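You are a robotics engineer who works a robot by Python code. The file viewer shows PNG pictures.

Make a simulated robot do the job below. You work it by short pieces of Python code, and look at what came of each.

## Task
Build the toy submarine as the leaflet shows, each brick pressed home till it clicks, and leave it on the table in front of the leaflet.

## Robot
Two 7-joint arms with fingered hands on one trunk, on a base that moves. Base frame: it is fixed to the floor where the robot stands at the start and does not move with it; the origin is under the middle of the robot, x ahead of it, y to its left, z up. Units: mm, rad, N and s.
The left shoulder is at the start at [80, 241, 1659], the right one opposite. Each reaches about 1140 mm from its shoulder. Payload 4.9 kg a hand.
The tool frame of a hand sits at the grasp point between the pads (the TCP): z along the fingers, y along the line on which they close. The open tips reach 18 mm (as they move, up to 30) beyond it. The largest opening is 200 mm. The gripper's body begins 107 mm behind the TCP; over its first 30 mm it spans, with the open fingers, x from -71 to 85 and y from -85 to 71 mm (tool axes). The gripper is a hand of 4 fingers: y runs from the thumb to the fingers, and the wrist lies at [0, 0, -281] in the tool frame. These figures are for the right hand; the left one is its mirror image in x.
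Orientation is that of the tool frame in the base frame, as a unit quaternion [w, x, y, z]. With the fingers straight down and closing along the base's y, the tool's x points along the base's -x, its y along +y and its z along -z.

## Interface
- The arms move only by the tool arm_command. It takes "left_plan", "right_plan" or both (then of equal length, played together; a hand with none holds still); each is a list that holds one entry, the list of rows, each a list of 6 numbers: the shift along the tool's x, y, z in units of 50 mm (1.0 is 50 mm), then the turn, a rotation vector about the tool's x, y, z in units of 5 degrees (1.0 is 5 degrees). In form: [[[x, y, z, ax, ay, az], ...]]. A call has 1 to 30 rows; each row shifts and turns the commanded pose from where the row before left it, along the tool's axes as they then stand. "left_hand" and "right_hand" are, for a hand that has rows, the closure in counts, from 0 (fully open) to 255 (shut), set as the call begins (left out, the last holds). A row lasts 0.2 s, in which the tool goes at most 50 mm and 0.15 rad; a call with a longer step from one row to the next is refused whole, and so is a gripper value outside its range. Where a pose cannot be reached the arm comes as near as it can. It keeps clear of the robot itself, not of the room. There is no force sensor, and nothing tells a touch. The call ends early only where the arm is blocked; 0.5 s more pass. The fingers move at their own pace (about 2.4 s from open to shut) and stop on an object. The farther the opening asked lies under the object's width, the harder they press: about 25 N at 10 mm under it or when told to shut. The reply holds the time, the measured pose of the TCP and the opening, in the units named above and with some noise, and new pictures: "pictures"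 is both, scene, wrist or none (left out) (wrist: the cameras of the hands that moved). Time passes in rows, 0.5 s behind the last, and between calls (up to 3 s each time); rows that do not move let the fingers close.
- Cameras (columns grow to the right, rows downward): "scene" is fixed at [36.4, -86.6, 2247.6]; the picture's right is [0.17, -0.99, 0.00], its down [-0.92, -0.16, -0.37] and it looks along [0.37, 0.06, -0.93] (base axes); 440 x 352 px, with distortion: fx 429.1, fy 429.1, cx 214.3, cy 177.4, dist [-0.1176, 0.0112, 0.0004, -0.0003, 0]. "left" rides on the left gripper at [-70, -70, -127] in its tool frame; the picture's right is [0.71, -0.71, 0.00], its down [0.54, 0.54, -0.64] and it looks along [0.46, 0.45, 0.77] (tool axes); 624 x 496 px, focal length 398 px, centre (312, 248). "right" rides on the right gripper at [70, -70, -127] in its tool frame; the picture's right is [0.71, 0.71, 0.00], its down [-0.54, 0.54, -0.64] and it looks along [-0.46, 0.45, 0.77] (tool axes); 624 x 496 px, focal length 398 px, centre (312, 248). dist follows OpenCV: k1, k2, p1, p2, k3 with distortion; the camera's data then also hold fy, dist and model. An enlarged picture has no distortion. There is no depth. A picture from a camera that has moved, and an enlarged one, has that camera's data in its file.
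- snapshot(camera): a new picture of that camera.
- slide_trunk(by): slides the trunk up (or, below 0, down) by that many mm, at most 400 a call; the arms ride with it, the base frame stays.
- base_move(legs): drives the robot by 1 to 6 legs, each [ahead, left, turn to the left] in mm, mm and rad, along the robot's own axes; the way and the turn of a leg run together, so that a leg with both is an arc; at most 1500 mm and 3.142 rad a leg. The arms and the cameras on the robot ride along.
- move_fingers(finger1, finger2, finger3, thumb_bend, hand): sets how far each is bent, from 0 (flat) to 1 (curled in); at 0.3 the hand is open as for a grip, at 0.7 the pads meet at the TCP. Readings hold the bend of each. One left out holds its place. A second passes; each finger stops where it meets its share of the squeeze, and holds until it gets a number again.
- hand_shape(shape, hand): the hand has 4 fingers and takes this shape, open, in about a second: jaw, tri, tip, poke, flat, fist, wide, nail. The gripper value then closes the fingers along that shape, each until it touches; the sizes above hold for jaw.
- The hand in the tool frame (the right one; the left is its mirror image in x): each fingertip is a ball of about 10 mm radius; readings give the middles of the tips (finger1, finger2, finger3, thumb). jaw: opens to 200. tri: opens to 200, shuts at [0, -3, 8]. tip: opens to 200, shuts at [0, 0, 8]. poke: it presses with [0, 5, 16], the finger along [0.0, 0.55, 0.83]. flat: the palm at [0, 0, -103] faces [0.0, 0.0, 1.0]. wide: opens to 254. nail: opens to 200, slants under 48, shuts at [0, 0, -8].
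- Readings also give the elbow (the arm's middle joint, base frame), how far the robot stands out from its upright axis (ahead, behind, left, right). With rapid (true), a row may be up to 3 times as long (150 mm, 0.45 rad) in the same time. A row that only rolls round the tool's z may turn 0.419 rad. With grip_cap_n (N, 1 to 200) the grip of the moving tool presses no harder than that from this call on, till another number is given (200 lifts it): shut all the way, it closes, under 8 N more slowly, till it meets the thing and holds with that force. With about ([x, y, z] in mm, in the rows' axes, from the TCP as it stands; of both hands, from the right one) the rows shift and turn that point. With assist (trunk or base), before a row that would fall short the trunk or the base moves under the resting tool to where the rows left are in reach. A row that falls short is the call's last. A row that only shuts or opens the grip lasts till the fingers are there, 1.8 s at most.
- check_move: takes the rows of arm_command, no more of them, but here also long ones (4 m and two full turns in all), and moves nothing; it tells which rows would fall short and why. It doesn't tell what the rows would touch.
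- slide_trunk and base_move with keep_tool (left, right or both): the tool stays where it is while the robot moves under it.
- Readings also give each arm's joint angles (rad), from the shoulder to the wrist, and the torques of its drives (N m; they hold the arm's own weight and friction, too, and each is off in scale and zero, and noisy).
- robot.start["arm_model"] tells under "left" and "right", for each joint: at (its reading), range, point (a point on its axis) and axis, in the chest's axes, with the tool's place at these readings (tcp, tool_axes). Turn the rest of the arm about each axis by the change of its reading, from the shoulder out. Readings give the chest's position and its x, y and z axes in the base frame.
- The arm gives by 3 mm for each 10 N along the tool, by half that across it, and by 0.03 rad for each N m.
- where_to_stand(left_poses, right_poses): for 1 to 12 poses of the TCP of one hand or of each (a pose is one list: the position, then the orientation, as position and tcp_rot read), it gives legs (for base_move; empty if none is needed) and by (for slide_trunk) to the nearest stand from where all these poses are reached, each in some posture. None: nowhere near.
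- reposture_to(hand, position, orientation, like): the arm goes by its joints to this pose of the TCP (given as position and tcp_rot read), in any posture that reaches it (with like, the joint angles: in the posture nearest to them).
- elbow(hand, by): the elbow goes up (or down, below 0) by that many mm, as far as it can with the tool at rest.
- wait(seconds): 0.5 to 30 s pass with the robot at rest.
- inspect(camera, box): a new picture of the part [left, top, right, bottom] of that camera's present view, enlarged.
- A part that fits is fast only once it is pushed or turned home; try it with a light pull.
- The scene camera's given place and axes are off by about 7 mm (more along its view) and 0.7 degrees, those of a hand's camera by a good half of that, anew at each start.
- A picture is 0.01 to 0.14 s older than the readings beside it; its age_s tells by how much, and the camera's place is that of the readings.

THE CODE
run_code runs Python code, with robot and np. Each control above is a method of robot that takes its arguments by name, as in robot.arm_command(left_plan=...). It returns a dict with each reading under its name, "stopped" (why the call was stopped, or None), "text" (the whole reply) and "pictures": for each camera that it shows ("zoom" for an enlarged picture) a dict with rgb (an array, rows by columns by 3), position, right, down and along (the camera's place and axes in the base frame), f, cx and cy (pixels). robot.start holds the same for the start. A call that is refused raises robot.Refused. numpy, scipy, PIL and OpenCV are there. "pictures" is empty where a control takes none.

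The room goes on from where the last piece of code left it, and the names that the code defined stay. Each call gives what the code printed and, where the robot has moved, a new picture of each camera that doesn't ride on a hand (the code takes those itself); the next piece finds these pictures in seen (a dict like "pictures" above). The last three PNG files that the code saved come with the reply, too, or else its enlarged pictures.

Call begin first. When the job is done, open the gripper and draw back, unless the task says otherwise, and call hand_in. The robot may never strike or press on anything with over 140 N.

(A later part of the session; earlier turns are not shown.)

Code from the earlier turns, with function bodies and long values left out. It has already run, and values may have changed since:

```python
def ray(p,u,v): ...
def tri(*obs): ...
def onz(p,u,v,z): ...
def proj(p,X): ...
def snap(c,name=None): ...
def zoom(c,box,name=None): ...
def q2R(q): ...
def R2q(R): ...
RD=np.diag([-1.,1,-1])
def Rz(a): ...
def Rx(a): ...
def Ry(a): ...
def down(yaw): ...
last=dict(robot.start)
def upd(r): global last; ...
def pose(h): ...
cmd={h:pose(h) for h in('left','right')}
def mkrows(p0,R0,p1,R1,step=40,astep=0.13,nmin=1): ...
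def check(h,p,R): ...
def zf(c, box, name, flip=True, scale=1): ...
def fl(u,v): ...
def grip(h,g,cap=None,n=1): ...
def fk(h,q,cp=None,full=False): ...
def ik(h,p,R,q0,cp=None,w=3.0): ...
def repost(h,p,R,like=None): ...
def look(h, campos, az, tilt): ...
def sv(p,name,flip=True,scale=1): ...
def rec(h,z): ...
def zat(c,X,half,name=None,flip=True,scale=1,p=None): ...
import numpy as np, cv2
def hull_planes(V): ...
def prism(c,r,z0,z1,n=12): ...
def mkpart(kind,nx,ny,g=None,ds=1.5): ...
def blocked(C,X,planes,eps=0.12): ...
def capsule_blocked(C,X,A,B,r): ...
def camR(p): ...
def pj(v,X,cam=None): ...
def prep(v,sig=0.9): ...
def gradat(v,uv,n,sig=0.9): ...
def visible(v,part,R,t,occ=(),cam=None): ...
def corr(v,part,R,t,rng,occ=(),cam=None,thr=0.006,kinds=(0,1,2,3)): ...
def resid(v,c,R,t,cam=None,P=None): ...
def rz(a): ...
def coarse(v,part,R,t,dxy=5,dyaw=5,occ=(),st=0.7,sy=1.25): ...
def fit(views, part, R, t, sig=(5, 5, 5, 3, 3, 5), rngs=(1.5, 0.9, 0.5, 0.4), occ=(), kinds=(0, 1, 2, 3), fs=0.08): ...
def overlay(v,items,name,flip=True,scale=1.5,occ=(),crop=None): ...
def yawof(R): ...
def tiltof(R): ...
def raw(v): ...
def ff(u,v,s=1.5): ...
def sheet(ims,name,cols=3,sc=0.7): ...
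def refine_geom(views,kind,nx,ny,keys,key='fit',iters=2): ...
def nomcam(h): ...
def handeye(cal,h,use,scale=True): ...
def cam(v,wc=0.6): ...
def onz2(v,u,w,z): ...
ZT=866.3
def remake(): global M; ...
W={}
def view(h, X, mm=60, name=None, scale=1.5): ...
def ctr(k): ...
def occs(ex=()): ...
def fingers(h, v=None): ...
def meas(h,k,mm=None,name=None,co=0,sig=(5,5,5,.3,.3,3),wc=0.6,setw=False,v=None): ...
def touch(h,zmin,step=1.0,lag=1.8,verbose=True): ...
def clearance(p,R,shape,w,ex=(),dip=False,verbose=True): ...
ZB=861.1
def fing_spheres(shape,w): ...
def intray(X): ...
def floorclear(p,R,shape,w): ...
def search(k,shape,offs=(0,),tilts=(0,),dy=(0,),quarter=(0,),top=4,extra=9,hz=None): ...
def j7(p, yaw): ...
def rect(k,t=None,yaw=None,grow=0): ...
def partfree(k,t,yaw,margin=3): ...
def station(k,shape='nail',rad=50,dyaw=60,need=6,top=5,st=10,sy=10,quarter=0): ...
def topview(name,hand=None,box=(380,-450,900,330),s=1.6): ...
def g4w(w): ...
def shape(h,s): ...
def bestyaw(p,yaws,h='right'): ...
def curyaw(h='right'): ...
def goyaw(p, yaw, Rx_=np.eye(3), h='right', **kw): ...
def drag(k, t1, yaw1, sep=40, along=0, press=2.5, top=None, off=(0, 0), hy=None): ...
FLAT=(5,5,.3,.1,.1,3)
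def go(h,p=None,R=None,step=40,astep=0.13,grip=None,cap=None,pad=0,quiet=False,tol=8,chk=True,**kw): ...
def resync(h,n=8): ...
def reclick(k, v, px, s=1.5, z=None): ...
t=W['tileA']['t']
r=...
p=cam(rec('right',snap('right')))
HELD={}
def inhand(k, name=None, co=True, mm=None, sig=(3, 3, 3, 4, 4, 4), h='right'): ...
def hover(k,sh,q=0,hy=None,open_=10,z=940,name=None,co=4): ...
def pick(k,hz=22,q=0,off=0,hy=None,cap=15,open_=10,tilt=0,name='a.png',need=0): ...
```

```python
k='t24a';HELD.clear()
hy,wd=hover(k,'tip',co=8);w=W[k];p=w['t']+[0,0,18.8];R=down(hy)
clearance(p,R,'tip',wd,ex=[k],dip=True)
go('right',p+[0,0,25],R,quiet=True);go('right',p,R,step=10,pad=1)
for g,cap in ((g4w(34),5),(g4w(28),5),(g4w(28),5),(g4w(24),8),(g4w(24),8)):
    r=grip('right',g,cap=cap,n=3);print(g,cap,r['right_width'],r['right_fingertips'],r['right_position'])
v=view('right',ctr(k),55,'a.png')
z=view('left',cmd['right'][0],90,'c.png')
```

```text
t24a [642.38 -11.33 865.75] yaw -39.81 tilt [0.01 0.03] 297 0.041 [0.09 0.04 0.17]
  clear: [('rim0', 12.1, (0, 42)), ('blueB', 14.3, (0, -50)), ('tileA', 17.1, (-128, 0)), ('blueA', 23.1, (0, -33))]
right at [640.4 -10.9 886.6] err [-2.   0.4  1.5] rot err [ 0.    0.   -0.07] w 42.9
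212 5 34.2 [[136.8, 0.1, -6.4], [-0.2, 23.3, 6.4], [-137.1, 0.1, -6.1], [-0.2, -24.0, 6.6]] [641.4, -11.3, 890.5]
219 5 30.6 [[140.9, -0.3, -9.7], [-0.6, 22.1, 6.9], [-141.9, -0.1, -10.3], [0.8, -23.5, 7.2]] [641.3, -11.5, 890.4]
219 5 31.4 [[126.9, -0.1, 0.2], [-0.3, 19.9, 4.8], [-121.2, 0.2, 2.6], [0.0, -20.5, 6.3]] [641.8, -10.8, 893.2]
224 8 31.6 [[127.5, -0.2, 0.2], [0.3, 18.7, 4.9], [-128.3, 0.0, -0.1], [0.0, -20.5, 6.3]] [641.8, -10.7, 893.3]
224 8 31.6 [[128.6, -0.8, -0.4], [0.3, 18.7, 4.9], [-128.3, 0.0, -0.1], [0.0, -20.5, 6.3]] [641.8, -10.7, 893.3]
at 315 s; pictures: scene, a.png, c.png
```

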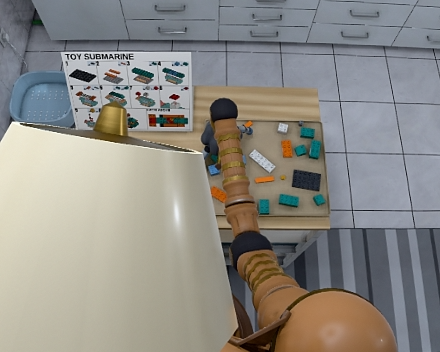

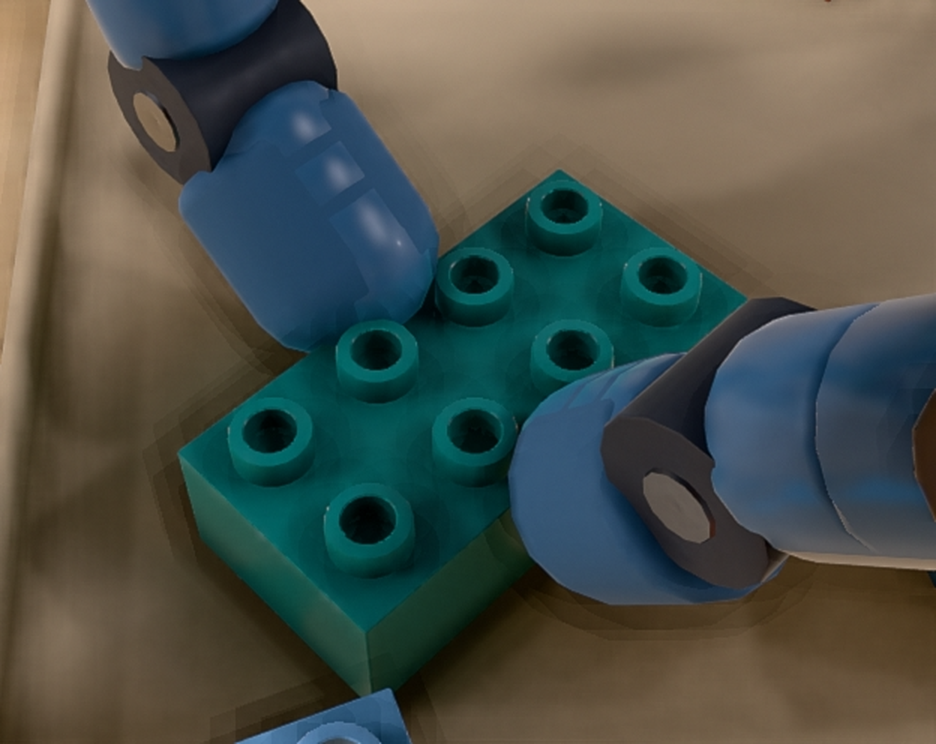

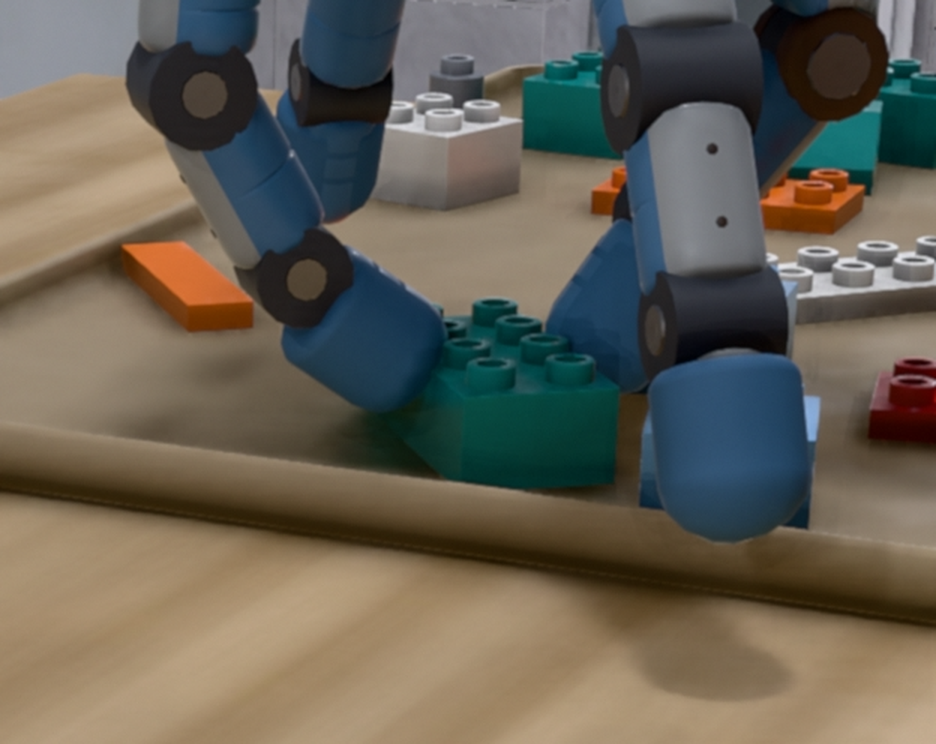

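```python
r=upd(robot.wait(seconds=0.5));print(r['text'])
for dz in (3,6,9,12,20):
    go('right',p+[0,0,dz],R,quiet=True);print(dz,(p[2]+dz).round(1),last['right_position'],last['right_joint torques'],last['right_fingertips'][1],last['right_fingertips'][3],last['right_width'])
v=view('right',ctr(k)+[0,0,12],55,'a.png')
z=view('left',cmd['right'][0],90,'c.png')
```

```text
time_s: 315.1
left_position: [350.3, 477.2, 987.2]
left_tcp_rot: [0.164, 0.974, -0.06, 0.145]
left_width: 253.4
left_shape: wide
left_bend: [0.11, 0.11, 0.11, 0.0]
left_fingertips: [[-138.4, 0.1, -9.5], [-0.1, 138.3, -9.0], [138.5, -0.4, -9.4], [0.0, -137.1, -12.1]]
left_joint angles: [-0.565, -0.494, 1.148, 2.012, 0.878, -1.674, -2.061]
left_joint torques: [-0.52, -6.83, 3.91, 10.51, 0.78, 0.28, -0.03]
left_elbow: [-65.4, 378.9, 1187.6]
right_position: [641.8, -10.7, 893.3]
right_tcp_rot: [0.0, 0.341, 0.94, 0.0]
right_width: 31.6
right_shape: tip
right_bend: [0.17, 0.67, 0.18, 0.64]
right_fingertips: [[128.6, -0.8, -0.4], [0.3, 18.7, 4.9], [-128.3, 0.0, -0.1], [0.0, -20.5, 6.3]]
right_joint angles: [-0.45, 0.403, 0.117, 1.187, -0.038, -1.604, -0.534]
right_joint torques: [0.48, 20.14, -0.65, 6.8, -0.02, 0.05, 0.08]
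right_elbow: [274.9, -153.5, 1191.7]
trunk travel left (down, up): [-607.0, 233.0]
robot x, y, heading: [0.9, 1.6, -0.001]
stands out: [756.0, 305.0, 632.0, 342.0]
chest position: [-28.9, 3.1, 1590.1]
chest axes: [[0.9998, 0.0, 0.0183], [0.0, 1.0, -0.0018], [-0.0183, 0.0018, 0.9998]]
3 888.1 [642.6, -10.9, 894.2] [0.17, 21.13, -0.71, 7.92, 0.1, 0.03, 0.06] [0.3, 18.7, 4.9] [0.4, -19.2, 6.4] 29.8
6 891.1 [642.0, -10.4, 895.2] [0.1, 23.07, -0.74, 8.76, 0.12, -0.22, 0.02] [0.3, 16.2, 4.0] [0.7, -18.2, 4.7] 28.6
9 894.1 [641.7, -12.0, 899.1] [-1.0, 25.2, -1.54, 10.08, 0.52, 0.42, 0.08] [0.3, 16.2, 4.0] [0.7, -18.2, 4.7] 28.6
12 897.1 [641.4, -12.1, 899.4] [0.06, 27.38, -0.95, 12.33, 0.12, -0.1, -0.02] [-0.3, 13.1, 3.4] [-0.5, -15.1, 3.7] 25.5
20 905.1 [641.1, -10.8, 907.5] [0.31, 28.0, -0.88, 12.04, -0.02, -0.23, 0.0] [0.0, 21.6, 7.9] [0.4, -22.1, 7.1] 24.2
at 319 s; pictures: scene, a.png, c.png
```

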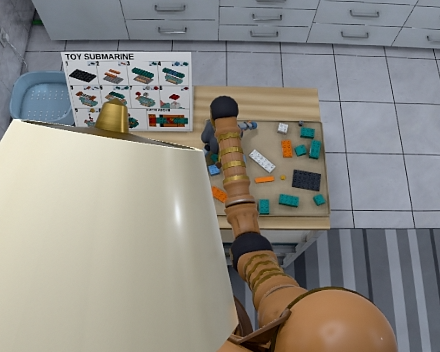

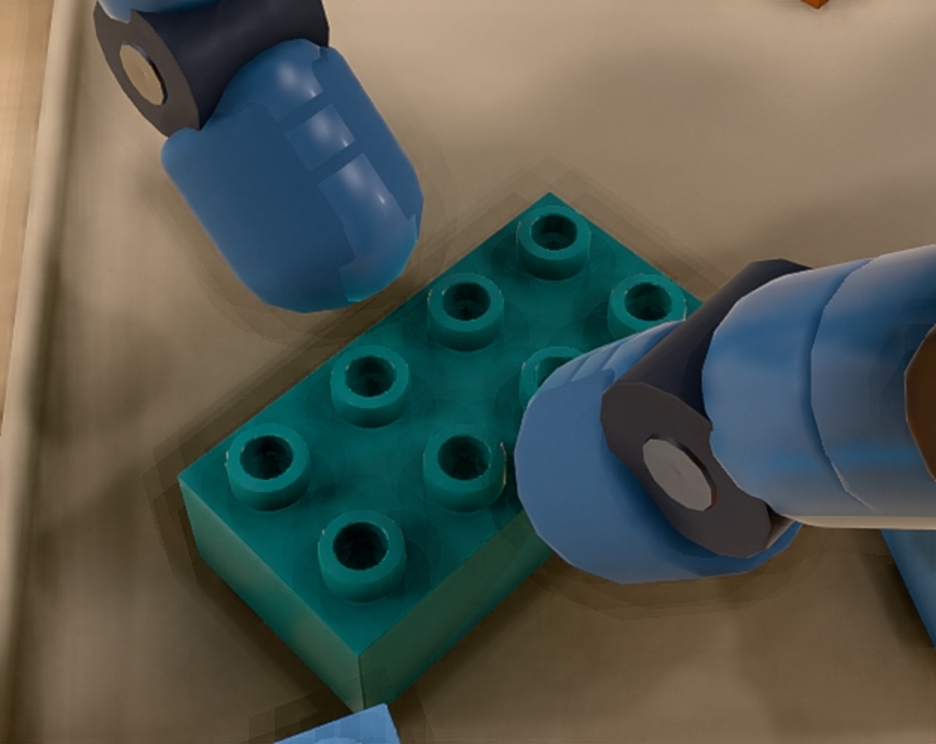

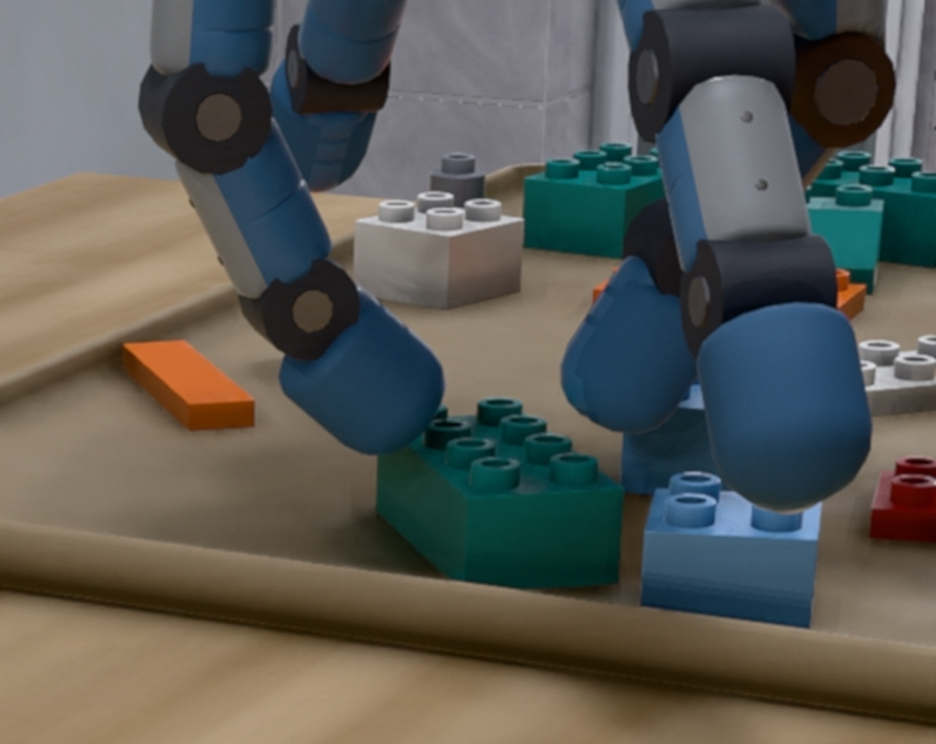

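```python
go('right',[640,-10,960],R)
def tiny(h,g=None,cap=None,n=1):
    a={h+'_plan':[[[0,0,0.0002*(-1)**i,0,0,0] for i in range(n)]]}
    if g is not None:a[h+'_hand']=int(g)
    if cap is not None:a['grip_cap_n']=cap
    return upd(robot.arm_command(**a))
def show(r,t0):
    f=np.array(r['right_fingertips']);print('  t %.1f w %.1f f2 (%.1f %.1f) th (%.1f %.1f) f1 (%.0f %.0f) z %.1f'%(r['time_s']-t0,r['right_width'],f[1,1],f[1,2],f[3,1],f[3,2],f[0,0],f[0,2],r['right_position'][2]))
for w0,w1,cap in((42,30,5),(42,30,25),(100,30,25),(100,30,5)):
    grip('right',g4w(w0),cap=25,n=12);t0=last['time_s'];print(w0,w1,cap);show(last,t0)
    r=tiny('right',g4w(w1),cap);show(r,t0)
    for i in range(4):r=upd(robot.wait(seconds=0.5));show(r,t0)
```

```text
right at [638.1  -8.8 961.2] err [-1.9  1.2  1.2] rot err [ 0.    0.   -0.07] w 24.4
42 30 5
  t 0.0 w 42.3 f2 (31.1 8.4) th (-31.3 8.0) f1 (145 -12) z 960.9
  t 0.9 w 30.2 f2 (25.2 7.8) th (-25.1 8.4) f1 (145 -12) z 960.9
  t 1.4 w 29.6 f2 (25.2 7.8) th (-25.1 8.4) f1 (145 -12) z 960.9
  t 1.9 w 29.6 f2 (25.2 7.8) th (-25.1 8.4) f1 (145 -12) z 960.9
  t 2.4 w 29.6 f2 (25.2 7.8) th (-25.1 8.4) f1 (145 -12) z 960.9
  t 2.9 w 29.6 f2 (25.2 7.8) th (-25.1 8.4) f1 (145 -12) z 960.9
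42 30 25
  t 0.0 w 42.0 f2 (31.6 8.4) th (-30.2 8.1) f1 (145 -12) z 960.9
  t 1.2 w 30.1 f2 (12.1 2.7) th (-16.8 3.7) f1 (135 -4) z 960.9
  t 1.7 w 28.8 f2 (24.6 8.0) th (-25.3 7.9) f1 (145 -12) z 960.9
  t 2.2 w 28.9 f2 (24.6 8.0) th (-25.3 7.9) f1 (144 -11) z 960.9
  t 2.7 w 28.9 f2 (24.6 8.0) th (-25.3 7.9) f1 (144 -11) z 960.9
  t 3.2 w 28.9 f2 (24.6 8.0) th (-25.3 7.9) f1 (144 -11) z 960.9
100 30 25
  t 0.0 w 98.7 f2 (60.2 7.9) th (-59.1 8.4) f1 (144 -11) z 960.9
  t 1.7 w 31.8 f2 (21.0 6.6) th (-21.1 6.5) f1 (143 -10) z 960.9
  t 2.2 w 30.3 f2 (23.2 7.8) th (-24.0 8.3) f1 (145 -13) z 960.9
  t 2.8 w 29.2 f2 (24.2 8.4) th (-24.8 8.0) f1 (144 -12) z 960.9
  t 3.3 w 29.2 f2 (24.2 8.4) th (-24.8 8.0) f1 (144 -12) z 960.9
  t 3.8 w 29.2 f2 (24.2 8.4) th (-24.8 8.0) f1 (144 -12) z 960.9
100 30 5
  t 0.0 w 98.6 f2 (59.5 7.6) th (-59.2 8.2) f1 (144 -12) z 960.9
  t 1.7 w 32.6 f2 (21.7 5.5) th (-22.1 5.7) f1 (139 -7) z 960.9
  t 2.2 w 30.3 f2 (24.2 8.2) th (-25.3 8.1) f1 (142 -10) z 960.9
  t 2.8 w 30.3 f2 (24.2 8.2) th (-25.3 8.1) f1 (146 -14) z 960.9
  t 3.3 w 30.3 f2 (24.2 8.2) th (-25.3 8.1) f1 (146 -14) z 960.9
  t 3.8 w 30.3 f2 (24.2 8.2) th (-25.3 8.1) f1 (146 -14) z 960.9
at 346 s; pictures: scene
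```

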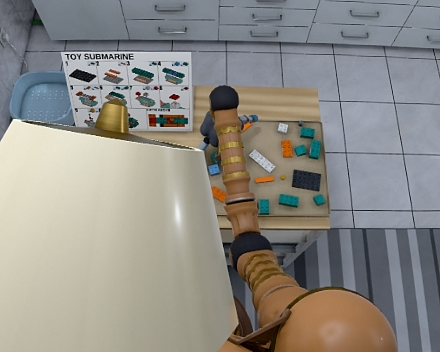

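```python
k='t24a'
hy,wd=hover(k,'tip',co=8,open_=7);w=W[k];p=w['t']+[0,0,18];R=down(hy)
clearance(p,R,'tip',wd,ex=[k],dip=True)
go('right',p+[0,0,25],R,quiet=True);go('right',p+[0,0,3],R,step=10,pad=1)
zm=touch('right',878,step=1.5,lag=4.5);t0=last['time_s'];show(last,t0)
v=view('right',ctr(k),55,'b.png')
r=tiny('right',g4w(26),5);show(r,t0)
for i in range(4):r=upd(robot.wait(seconds=0.5));show(r,t0)
print(last['right_joint torques'])
v=view('right',ctr(k),55,'a.png')
z=view('left',cmd['right'][0],90,'c.png')
```

```text
t24a [641.56 -11.51 865.78] yaw -40.17 tilt [0.   0.03] 340 0.041 [0.09 0.04 0.16]
  clear: [('rim0', 12.7, (0, 40)), ('blueB', 15.2, (0, -48)), ('tileA', 17.9, (-128, 0)), ('blueA', 22.2, (0, -32))]
right at [642.3 -12.3 889.2] err [ 0.7 -0.8  1.9] rot err [-0.07  0.15  0.29] w 39.4
touch 885.8/888.1 884.3/888.0 882.8/885.4 881.3/884.9 879.8/883.2 878.3/883.0
  t 0.0 w 41.1 f2 (29.5 8.0) th (-29.0 8.5) f1 (146 -14) z 883.0
  t 0.7 w 32.4 f2 (25.0 8.2) th (-23.6 7.1) f1 (146 -14) z 884.1
  t 1.2 w 32.7 f2 (21.9 5.8) th (-21.8 5.3) f1 (134 -3) z 883.7
  t 1.7 w 32.7 f2 (21.9 5.8) th (-21.8 5.3) f1 (129 1) z 883.2
  t 2.2 w 32.7 f2 (21.9 5.8) th (-21.8 5.3) f1 (123 3) z 883.2
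  t 2.7 w 33.0 f2 (21.9 5.8) th (-21.8 5.3) f1 (121 4) z 883.1
[0.15, 22.38, -0.71, 8.63, 0.05, 0.15, 0.04]
at 354 s; pictures: scene, b.png, a.png, c.png
```

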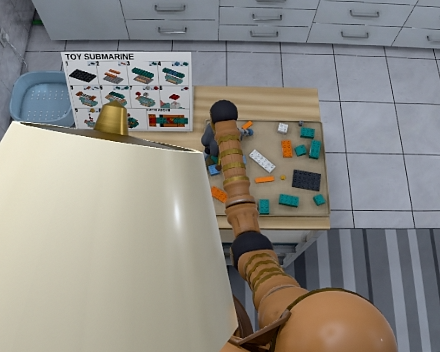

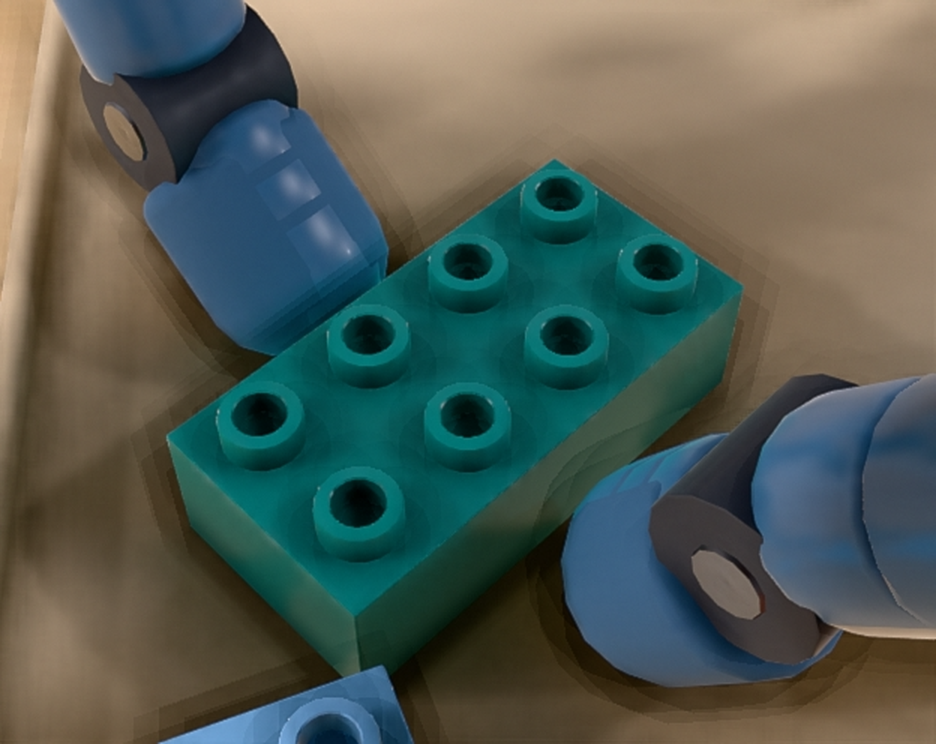

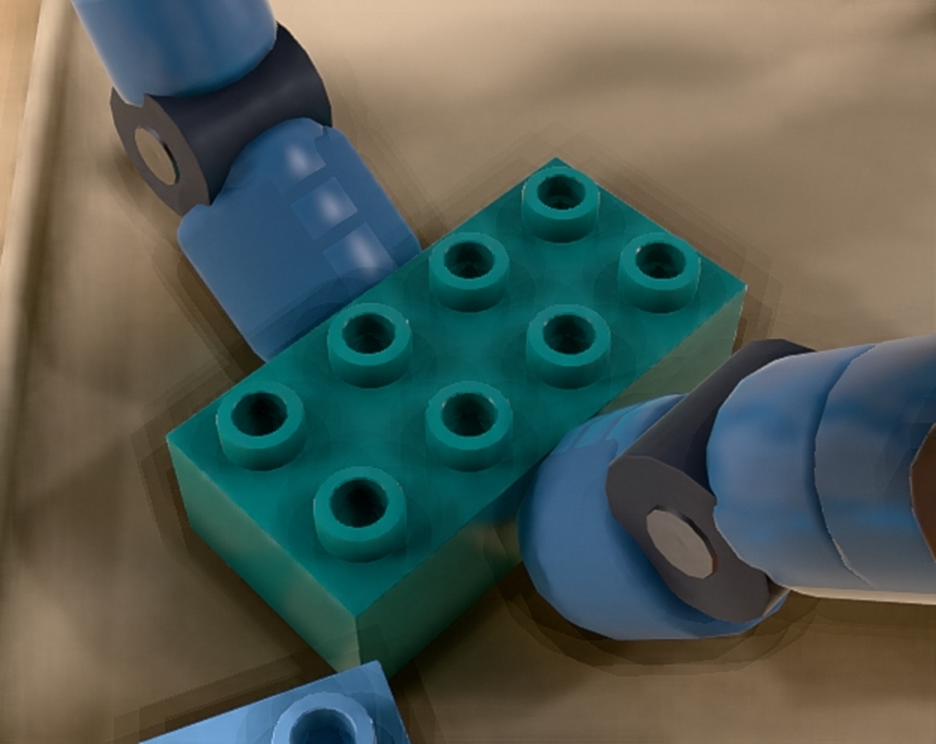

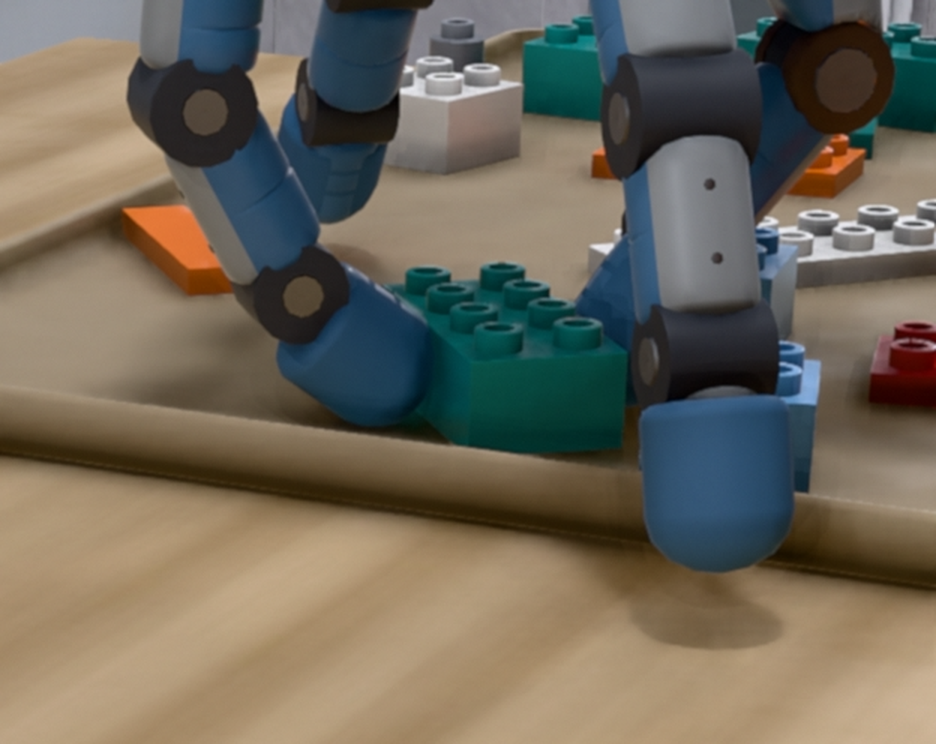

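```python
w=W[k];pm=pose('right')[0];HELD[k]=(R.T@w['R'],R.T@(w['t']-pm))
go('right',p+[0,0,16],R,step=5,quiet=True);show(last,t0)
go('right',p+[0,0,60],R,step=15,pad=2);show(last,t0)
v=inhand(k,'a.png')
for cap in (2,1):
    r=tiny('right',g4w(26),cap,n=3);show(r,t0);r=upd(robot.wait(seconds=1.5));show(r,t0);v=inhand(k,'b.png')
z=view('left',cmd['right'][0],90,'c.png')
```

```text
t 4.2 w 26.9 f2 (20.7 6.9) th (-22.7 8.1) f1 (144 -11) z 902.3
right at [642.2 -10.8 946.4] err [0.6 0.7 2.1] rot err [0.  0.  0.4] w 24.1
  t 5.3 w 24.1 f2 (21.7 8.7) th (-23.4 9.0) f1 (146 -13) z 946.4
in hand t24a [ 0.74  2.15 16.52] rel yaw -0.36 tilt(world) [ 1.42 -1.93] z 928.8 {'n': 78, 'med': 0.084, 'sd': array([0.49, 0.3 , 0.81, 0.79, 0.77, 0.39])}
  t 6.0 w 24.1 f2 (21.7 8.7) th (-23.4 9.0) f1 (146 -13) z 946.3
  t 7.5 w 24.1 f2 (21.7 8.7) th (-23.4 9.0) f1 (146 -13) z 946.3
in hand t24a [ 4.07  1.31 15.64] rel yaw -0.41 tilt(world) [ 1.23 -0.84] z 929.6 {'n': 75, 'med': 0.065, 'sd': array([0.37, 0.24, 0.67, 0.52, 0.61, 0.34])}
  t 8.2 w 24.1 f2 (21.7 8.7) th (-23.4 9.0) f1 (146 -13) z 946.3
  t 9.7 w 24.1 f2 (21.7 8.7) th (-23.4 9.0) f1 (146 -13) z 946.3
in hand t24a [ 7.27  0.24 13.56] rel yaw -1.48 tilt(world) [-0.64 -2.49] z 931.7 {'n': 90, 'med': 0.071, 'sd': array([0.34, 0.17, 0.48, 0.43, 0.56, 0.26])}
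at 361 s; pictures: scene, a.png, b.png, c.png
```

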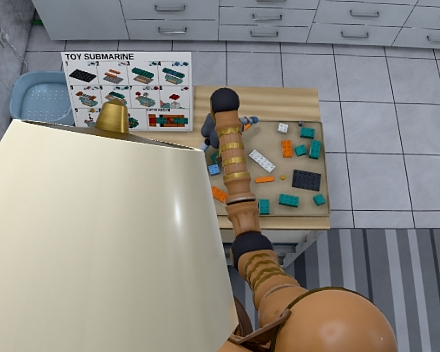

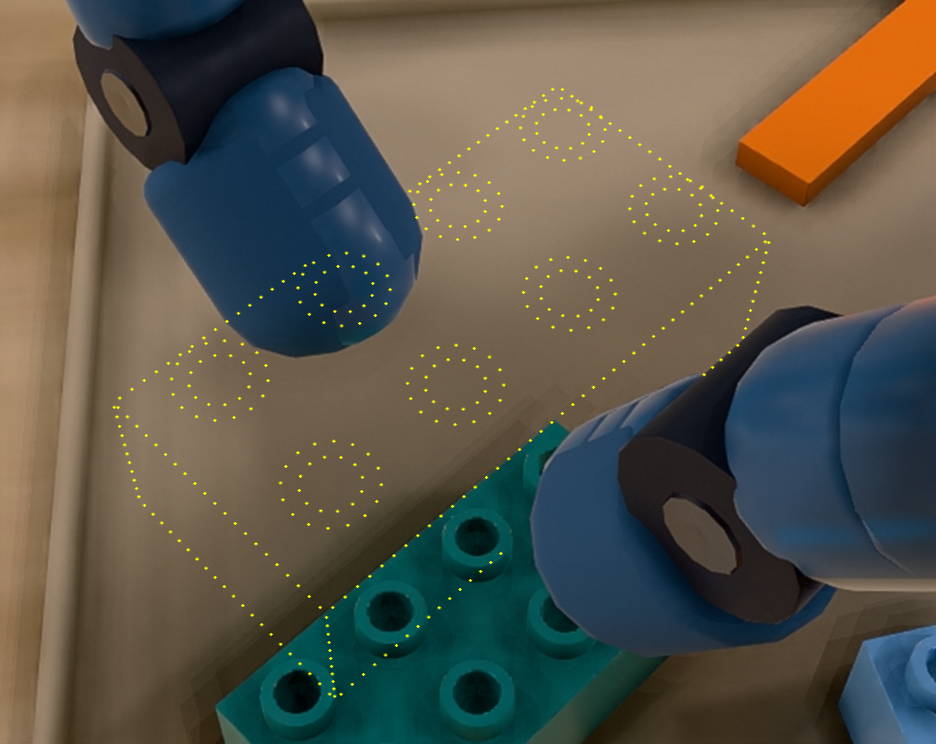

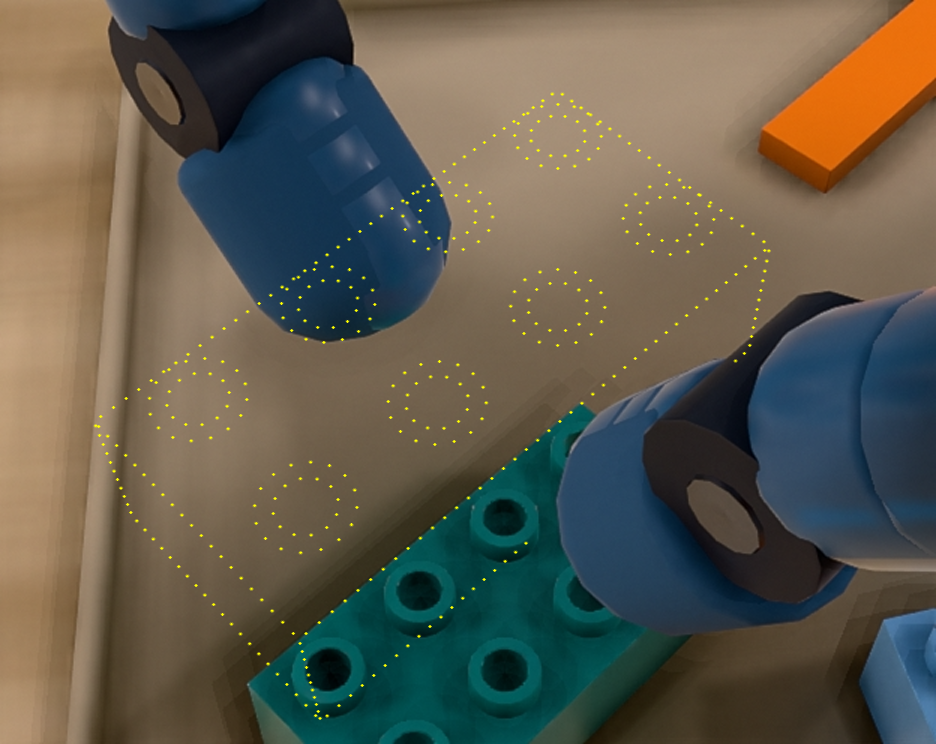

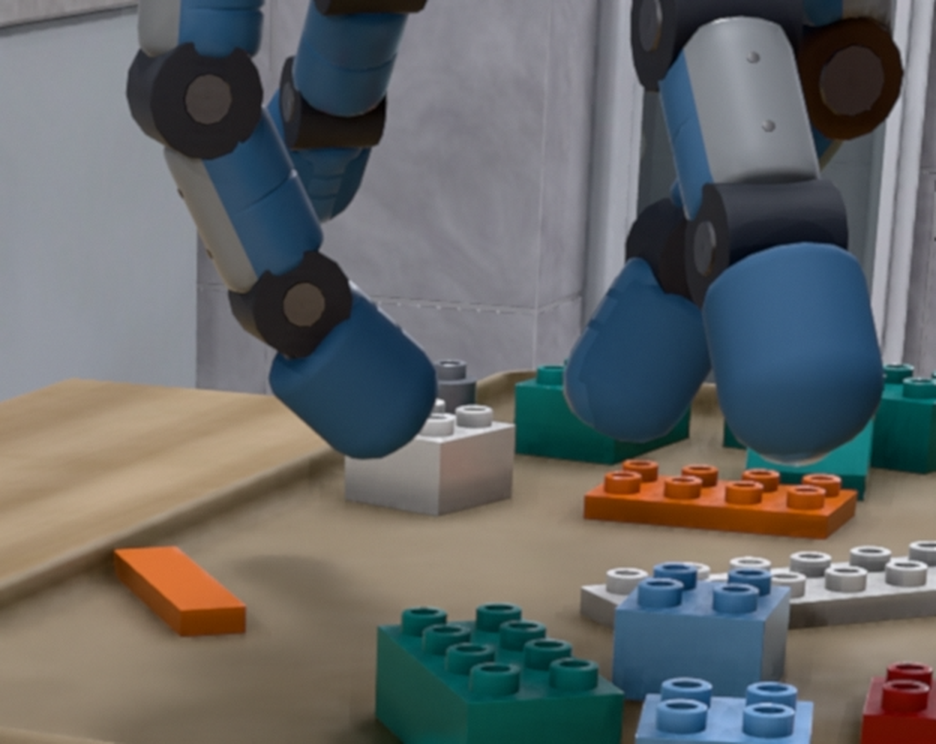

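```python
HELD.clear()
hy,wd=hover(k,'tip',co=8,open_=7);w=W[k];p=w['t']+[0,0,18];R=down(hy)
clearance(p,R,'tip',wd,ex=[k],dip=True)
go('right',p+[0,0,25],R,quiet=True);go('right',p+[0,0,3],R,step=10,pad=1)
zm=touch('right',878,step=1.5,lag=4);t0=last['time_s'];show(last,t0)
ims=[];X0=ctr(k)+[0,0,8]
ims.append(view('left',X0,50)['rgb'][::-1,::-1])
r=tiny('right',255,10,n=3);show(r,t0)
r=upd(robot.wait(seconds=1));show(r,t0)
ims.append(view('left',X0,50)['rgb'][::-1,::-1])
z0=cmd['right'][0][2]
for dz in (3,5,7,9,11,14,18):
    r=go('right',[p[0],p[1],z0+dz],quiet=True);print(round(z0+dz,1),end='');show(r,t0);print('     ',last['right_joint torques'])
    ims.append(view('left',X0,50)['rgb'][::-1,::-1])
sheet(ims,'a.png',3,0.7)
```

```text
t24a [640.34 -12.26 865.53] yaw -40.15 tilt [0.   0.02] 335 0.055 [0.1  0.04 0.18]
  clear: [('rim0', 13.2, (0, 40)), ('blueB', 14.8, (0, -48)), ('tileA', 19.0, (-128, 0)), ('blueA', 22.2, (0, -32))]
right at [638.3 -12.6 889.8] err [-2.  -0.3  2.5] rot err [0.04 0.11 0.38] w 36.7
touch 885.8/889.0 884.3/887.1 882.8/885.4 881.3/885.2 879.8/885.0
  t 0.0 w 37.7 f2 (28.8 8.0) th (-29.2 8.2) f1 (146 -13) z 885.0
  t 1.1 w 16.1 f2 (23.6 10.3) th (-19.0 10.0) f1 (146 -13) z 885.4
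  t 2.1 w 15.9 f2 (22.0 9.3) th (-17.1 9.3) f1 (121 4) z 885.5
882.8  t 3.0 w 14.7 f2 (21.2 8.1) th (-17.1 9.3) f1 (115 6) z 886.9
      [0.11, 24.44, -0.6, 9.55, 0.03, 0.28, 0.05]
884.8  t 3.4 w 14.8 f2 (21.9 8.9) th (-17.1 9.3) f1 (115 6) z 887.3
      [0.26, 25.73, -0.78, 11.58, -0.04, -0.25, 0.08]
886.8  t 3.8 w 14.8 f2 (20.7 9.0) th (-17.3 9.4) f1 (115 6) z 889.6
      [0.33, 27.95, -0.93, 12.8, -0.05, -0.34, 0.03]
888.8  t 4.2 w 14.8 f2 (20.7 9.0) th (-17.3 9.4) f1 (115 6) z 889.8
      [0.52, 27.13, -0.57, 12.28, 0.0, -0.22, 0.01]
890.8  t 4.8 w 14.8 f2 (20.7 9.0) th (-17.3 9.4) f1 (115 6) z 893.1
      [0.28, 28.12, -0.59, 12.38, 0.08, -0.1, 0.07]
893.8  t 5.3 w 14.8 f2 (20.7 9.0) th (-17.3 9.4) f1 (115 6) z 897.3
      [0.27, 27.06, -0.97, 11.83, 0.0, -0.3, 0.03]
897.8  t 5.8 w 14.8 f2 (20.7 9.0) th (-17.3 9.4) f1 (115 6) z 899.7
      [0.4, 27.49, -0.72, 12.17, -0.01, -0.27, 0.04]
at 372 s; pictures: scene, a.png
```

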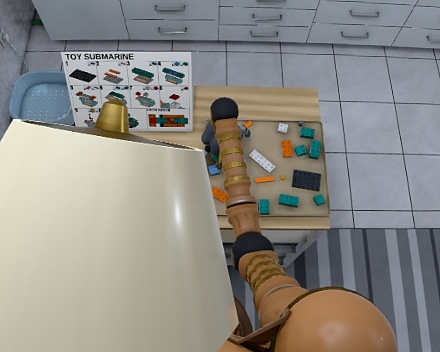

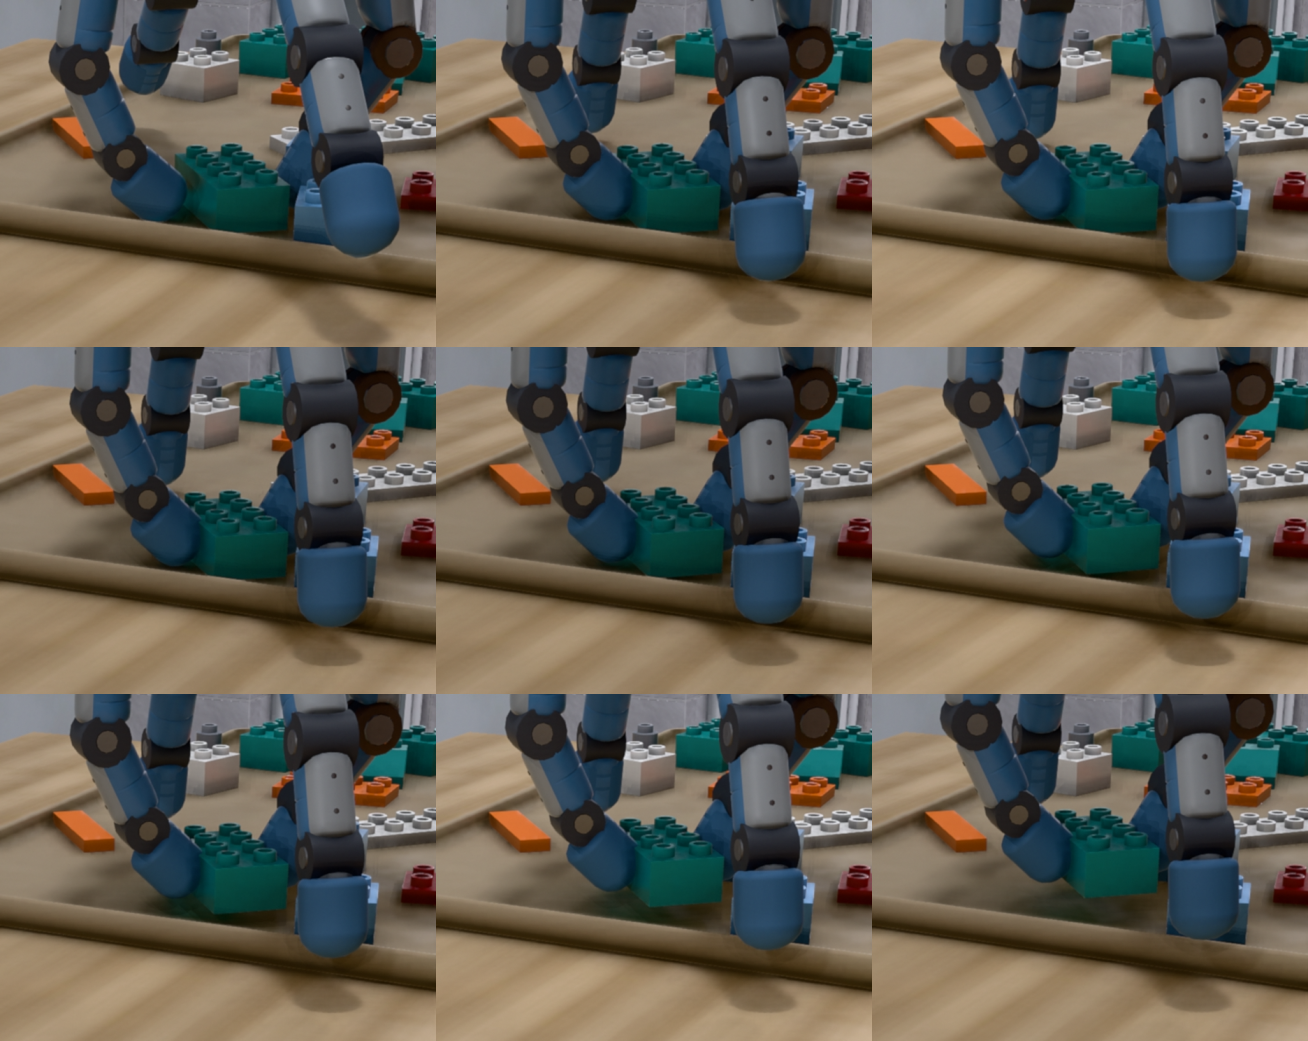

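```python
w=W[k];HELD[k]=(R.T@w['R'],R.T@(w['t']-np.r_[p[:2],885.3]))
go('right',p+[0,0,60],R,step=15,pad=2);show(last,t0)
v=inhand(k,'a.png')
r=upd(robot.wait(seconds=5));show(r,t0)
v=inhand(k,'b.png')
z=view('left',cmd['right'][0],60,'c.png')
```

```text
right at [639.8 -13.6 945.1] err [-0.5 -1.3  0.8] rot err [0.   0.   0.42] w 14.8
  t 7.1 w 14.8 f2 (20.7 9.0) th (-17.3 9.4) f1 (115 6) z 945.1
in hand t24a [-0.84  1.98 20.71] rel yaw -0.11 tilt(world) [-0.41  0.23] z 923.9 {'n': 370, 'med': 0.038, 'sd': array([0.12, 0.05, 0.13, 0.14, 0.13, 0.08])}
  t 12.1 w 14.8 f2 (20.7 9.0) th (-17.3 9.4) f1 (115 6) z 945.0
in hand t24a [-0.85  1.97 20.71] rel yaw -0.14 tilt(world) [-0.51  0.29] z 923.9 {'n': 368, 'med': 0.039, 'sd': array([0.12, 0.05, 0.13, 0.14, 0.13, 0.08])}
at 379 s; pictures: scene, a.png, b.png, c.png
```

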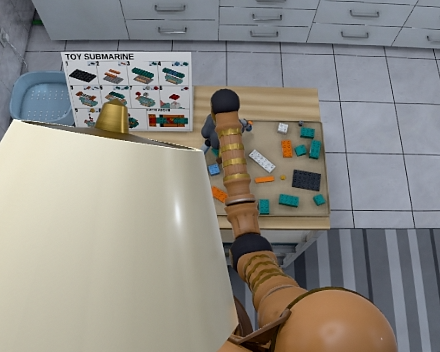

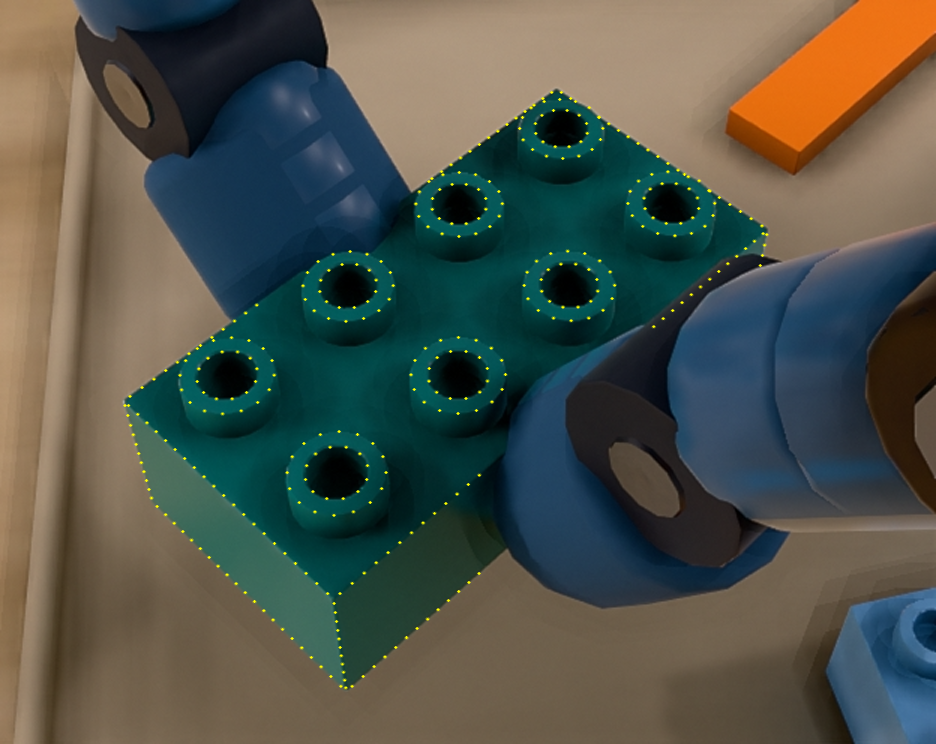

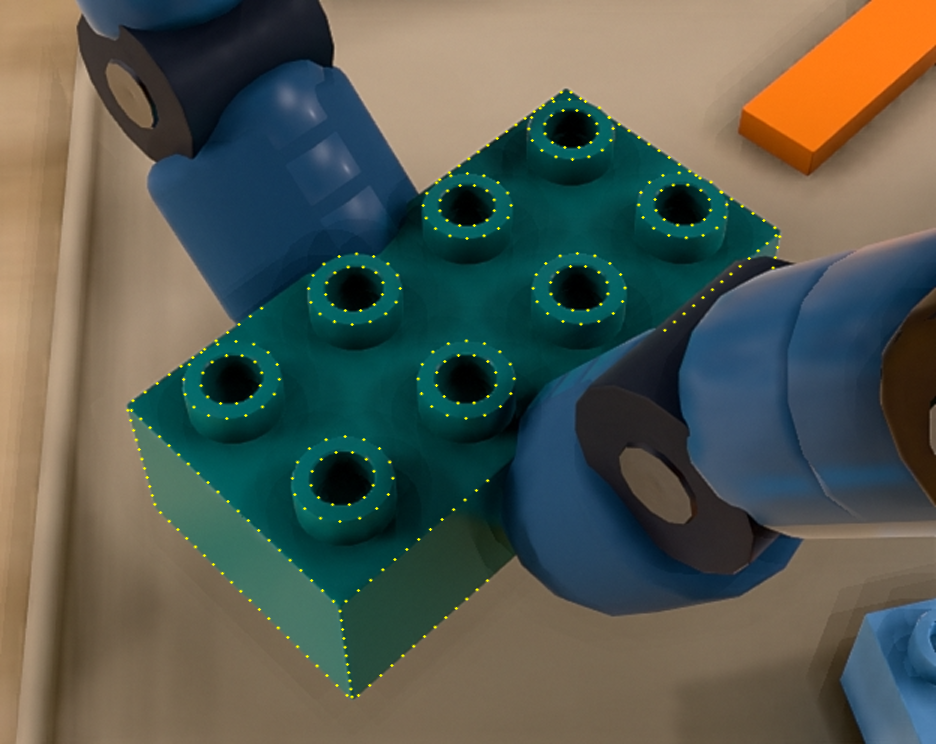

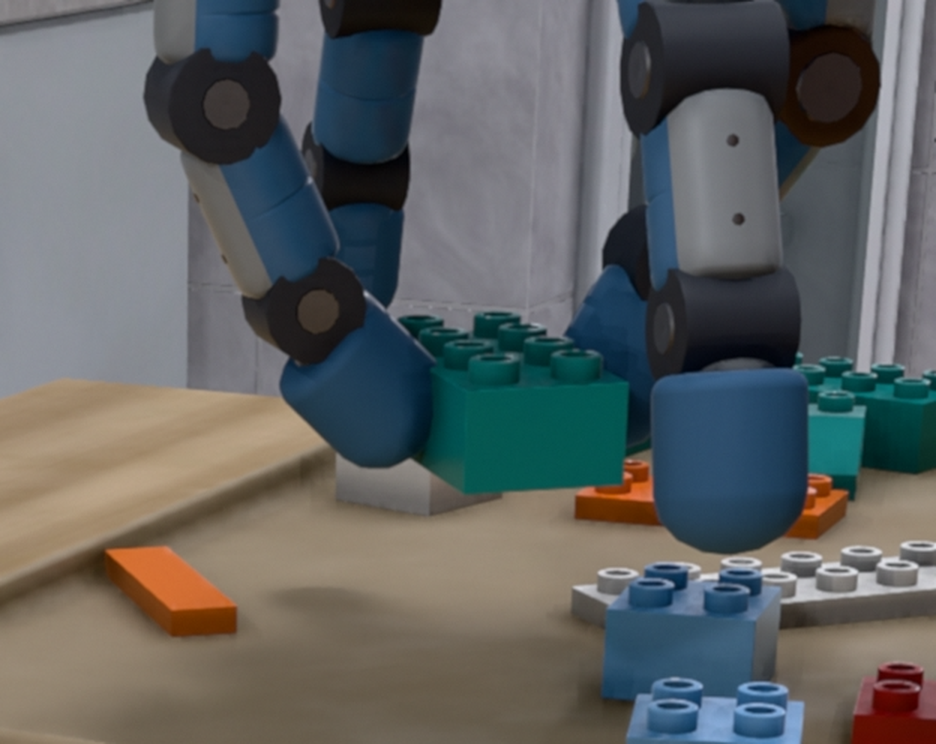

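```python
goyaw([520,150,950],-45)
def handfor(k,Rw,tw,level=True):
    # hand pose that puts the held part at (Rw,tw)
    Rh,th=HELD[k];R=Rw@Rh.T
    if level is False:
        y=yawof(R@RD);R=down(y)
    return tw-R@th,R
pp,RR=handfor(k,rz(yawof(cmd['right'][1]@HELD[k][0])),np.array([520,150,ZB+4]))
clearance(pp,RR,'tip',30,ex=[k],dip=True)
go('right',pp,RR,step=20,pad=1)
t0=last['time_s']
for cap in (6,4,3,2,1):
    r=tiny('right',255,cap,n=3);r=upd(robot.wait(seconds=1.5));print(cap,end='');show(r,t0);v=inhand(k,'a.png')
```

```text
right at [519.4 150.  952.9] err [-0.6  0.   2.9] rot err [ 0.17 -0.19  0.33] w 14.9
  clear: [('rim0', 12.9, (-128, 0)), ('blueA', 31.9, (-143, 0)), ('oplA', 96.1, (-128, 0)), ('blueB', 103.4, (-143, 0))]
right at [518.1 150.5 889.4] err [0.2 1.4 3.6] rot err [ 0.13 -0.22 -0.18] w 14.9
6  t 2.1 w 14.1 f2 (21.3 10.3) th (-17.2 9.3) f1 (115 6) z 889.5
in hand t24a [-0.74  1.87 20.89] rel yaw -0.10 tilt(world) [ 0.62 -0.43] z 866.3 {'n': 372, 'med': 0.041, 'sd': array([0.13, 0.05, 0.13, 0.14, 0.14, 0.08])}
4  t 4.5 w 15.1 f2 (22.0 8.5) th (-17.2 9.3) f1 (125 1) z 889.5
in hand t24a [-0.75  1.91 20.76] rel yaw -0.12 tilt(world) [ 0.99 -0.83] z 866.4 {'n': 373, 'med': 0.04, 'sd': array([0.13, 0.05, 0.13, 0.14, 0.14, 0.08])}
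3  t 7.1 w 15.0 f2 (22.2 10.2) th (-17.2 9.3) f1 (131 -2) z 889.5
in hand t24a [-0.74  1.99 20.85] rel yaw -0.08 tilt(world) [ 0.57 -0.36] z 866.3 {'n': 374, 'med': 0.041, 'sd': array([0.13, 0.05, 0.13, 0.14, 0.14, 0.09])}
2  t 9.6 w 15.5 f2 (22.2 10.2) th (-17.2 9.3) f1 (137 -6) z 889.5
in hand t24a [-0.74  1.85 20.82] rel yaw -0.11 tilt(world) [-0.43  0.62] z 866.4 {'n': 374, 'med': 0.042, 'sd': array([0.13, 0.05, 0.13, 0.14, 0.14, 0.09])}
1  t 12.1 w 15.2 f2 (21.3 10.4) th (-18.6 9.5) f1 (142 -9) z 889.5
in hand t24a [-0.74  1.65 21.1 ] rel yaw -0.08 tilt(world) [ 0.59 -0.38] z 866.1 {'n': 377, 'med': 0.041, 'sd': array([0.13, 0.05, 0.13, 0.14, 0.14, 0.08])}
at 394 s; pictures: scene, a.png
```

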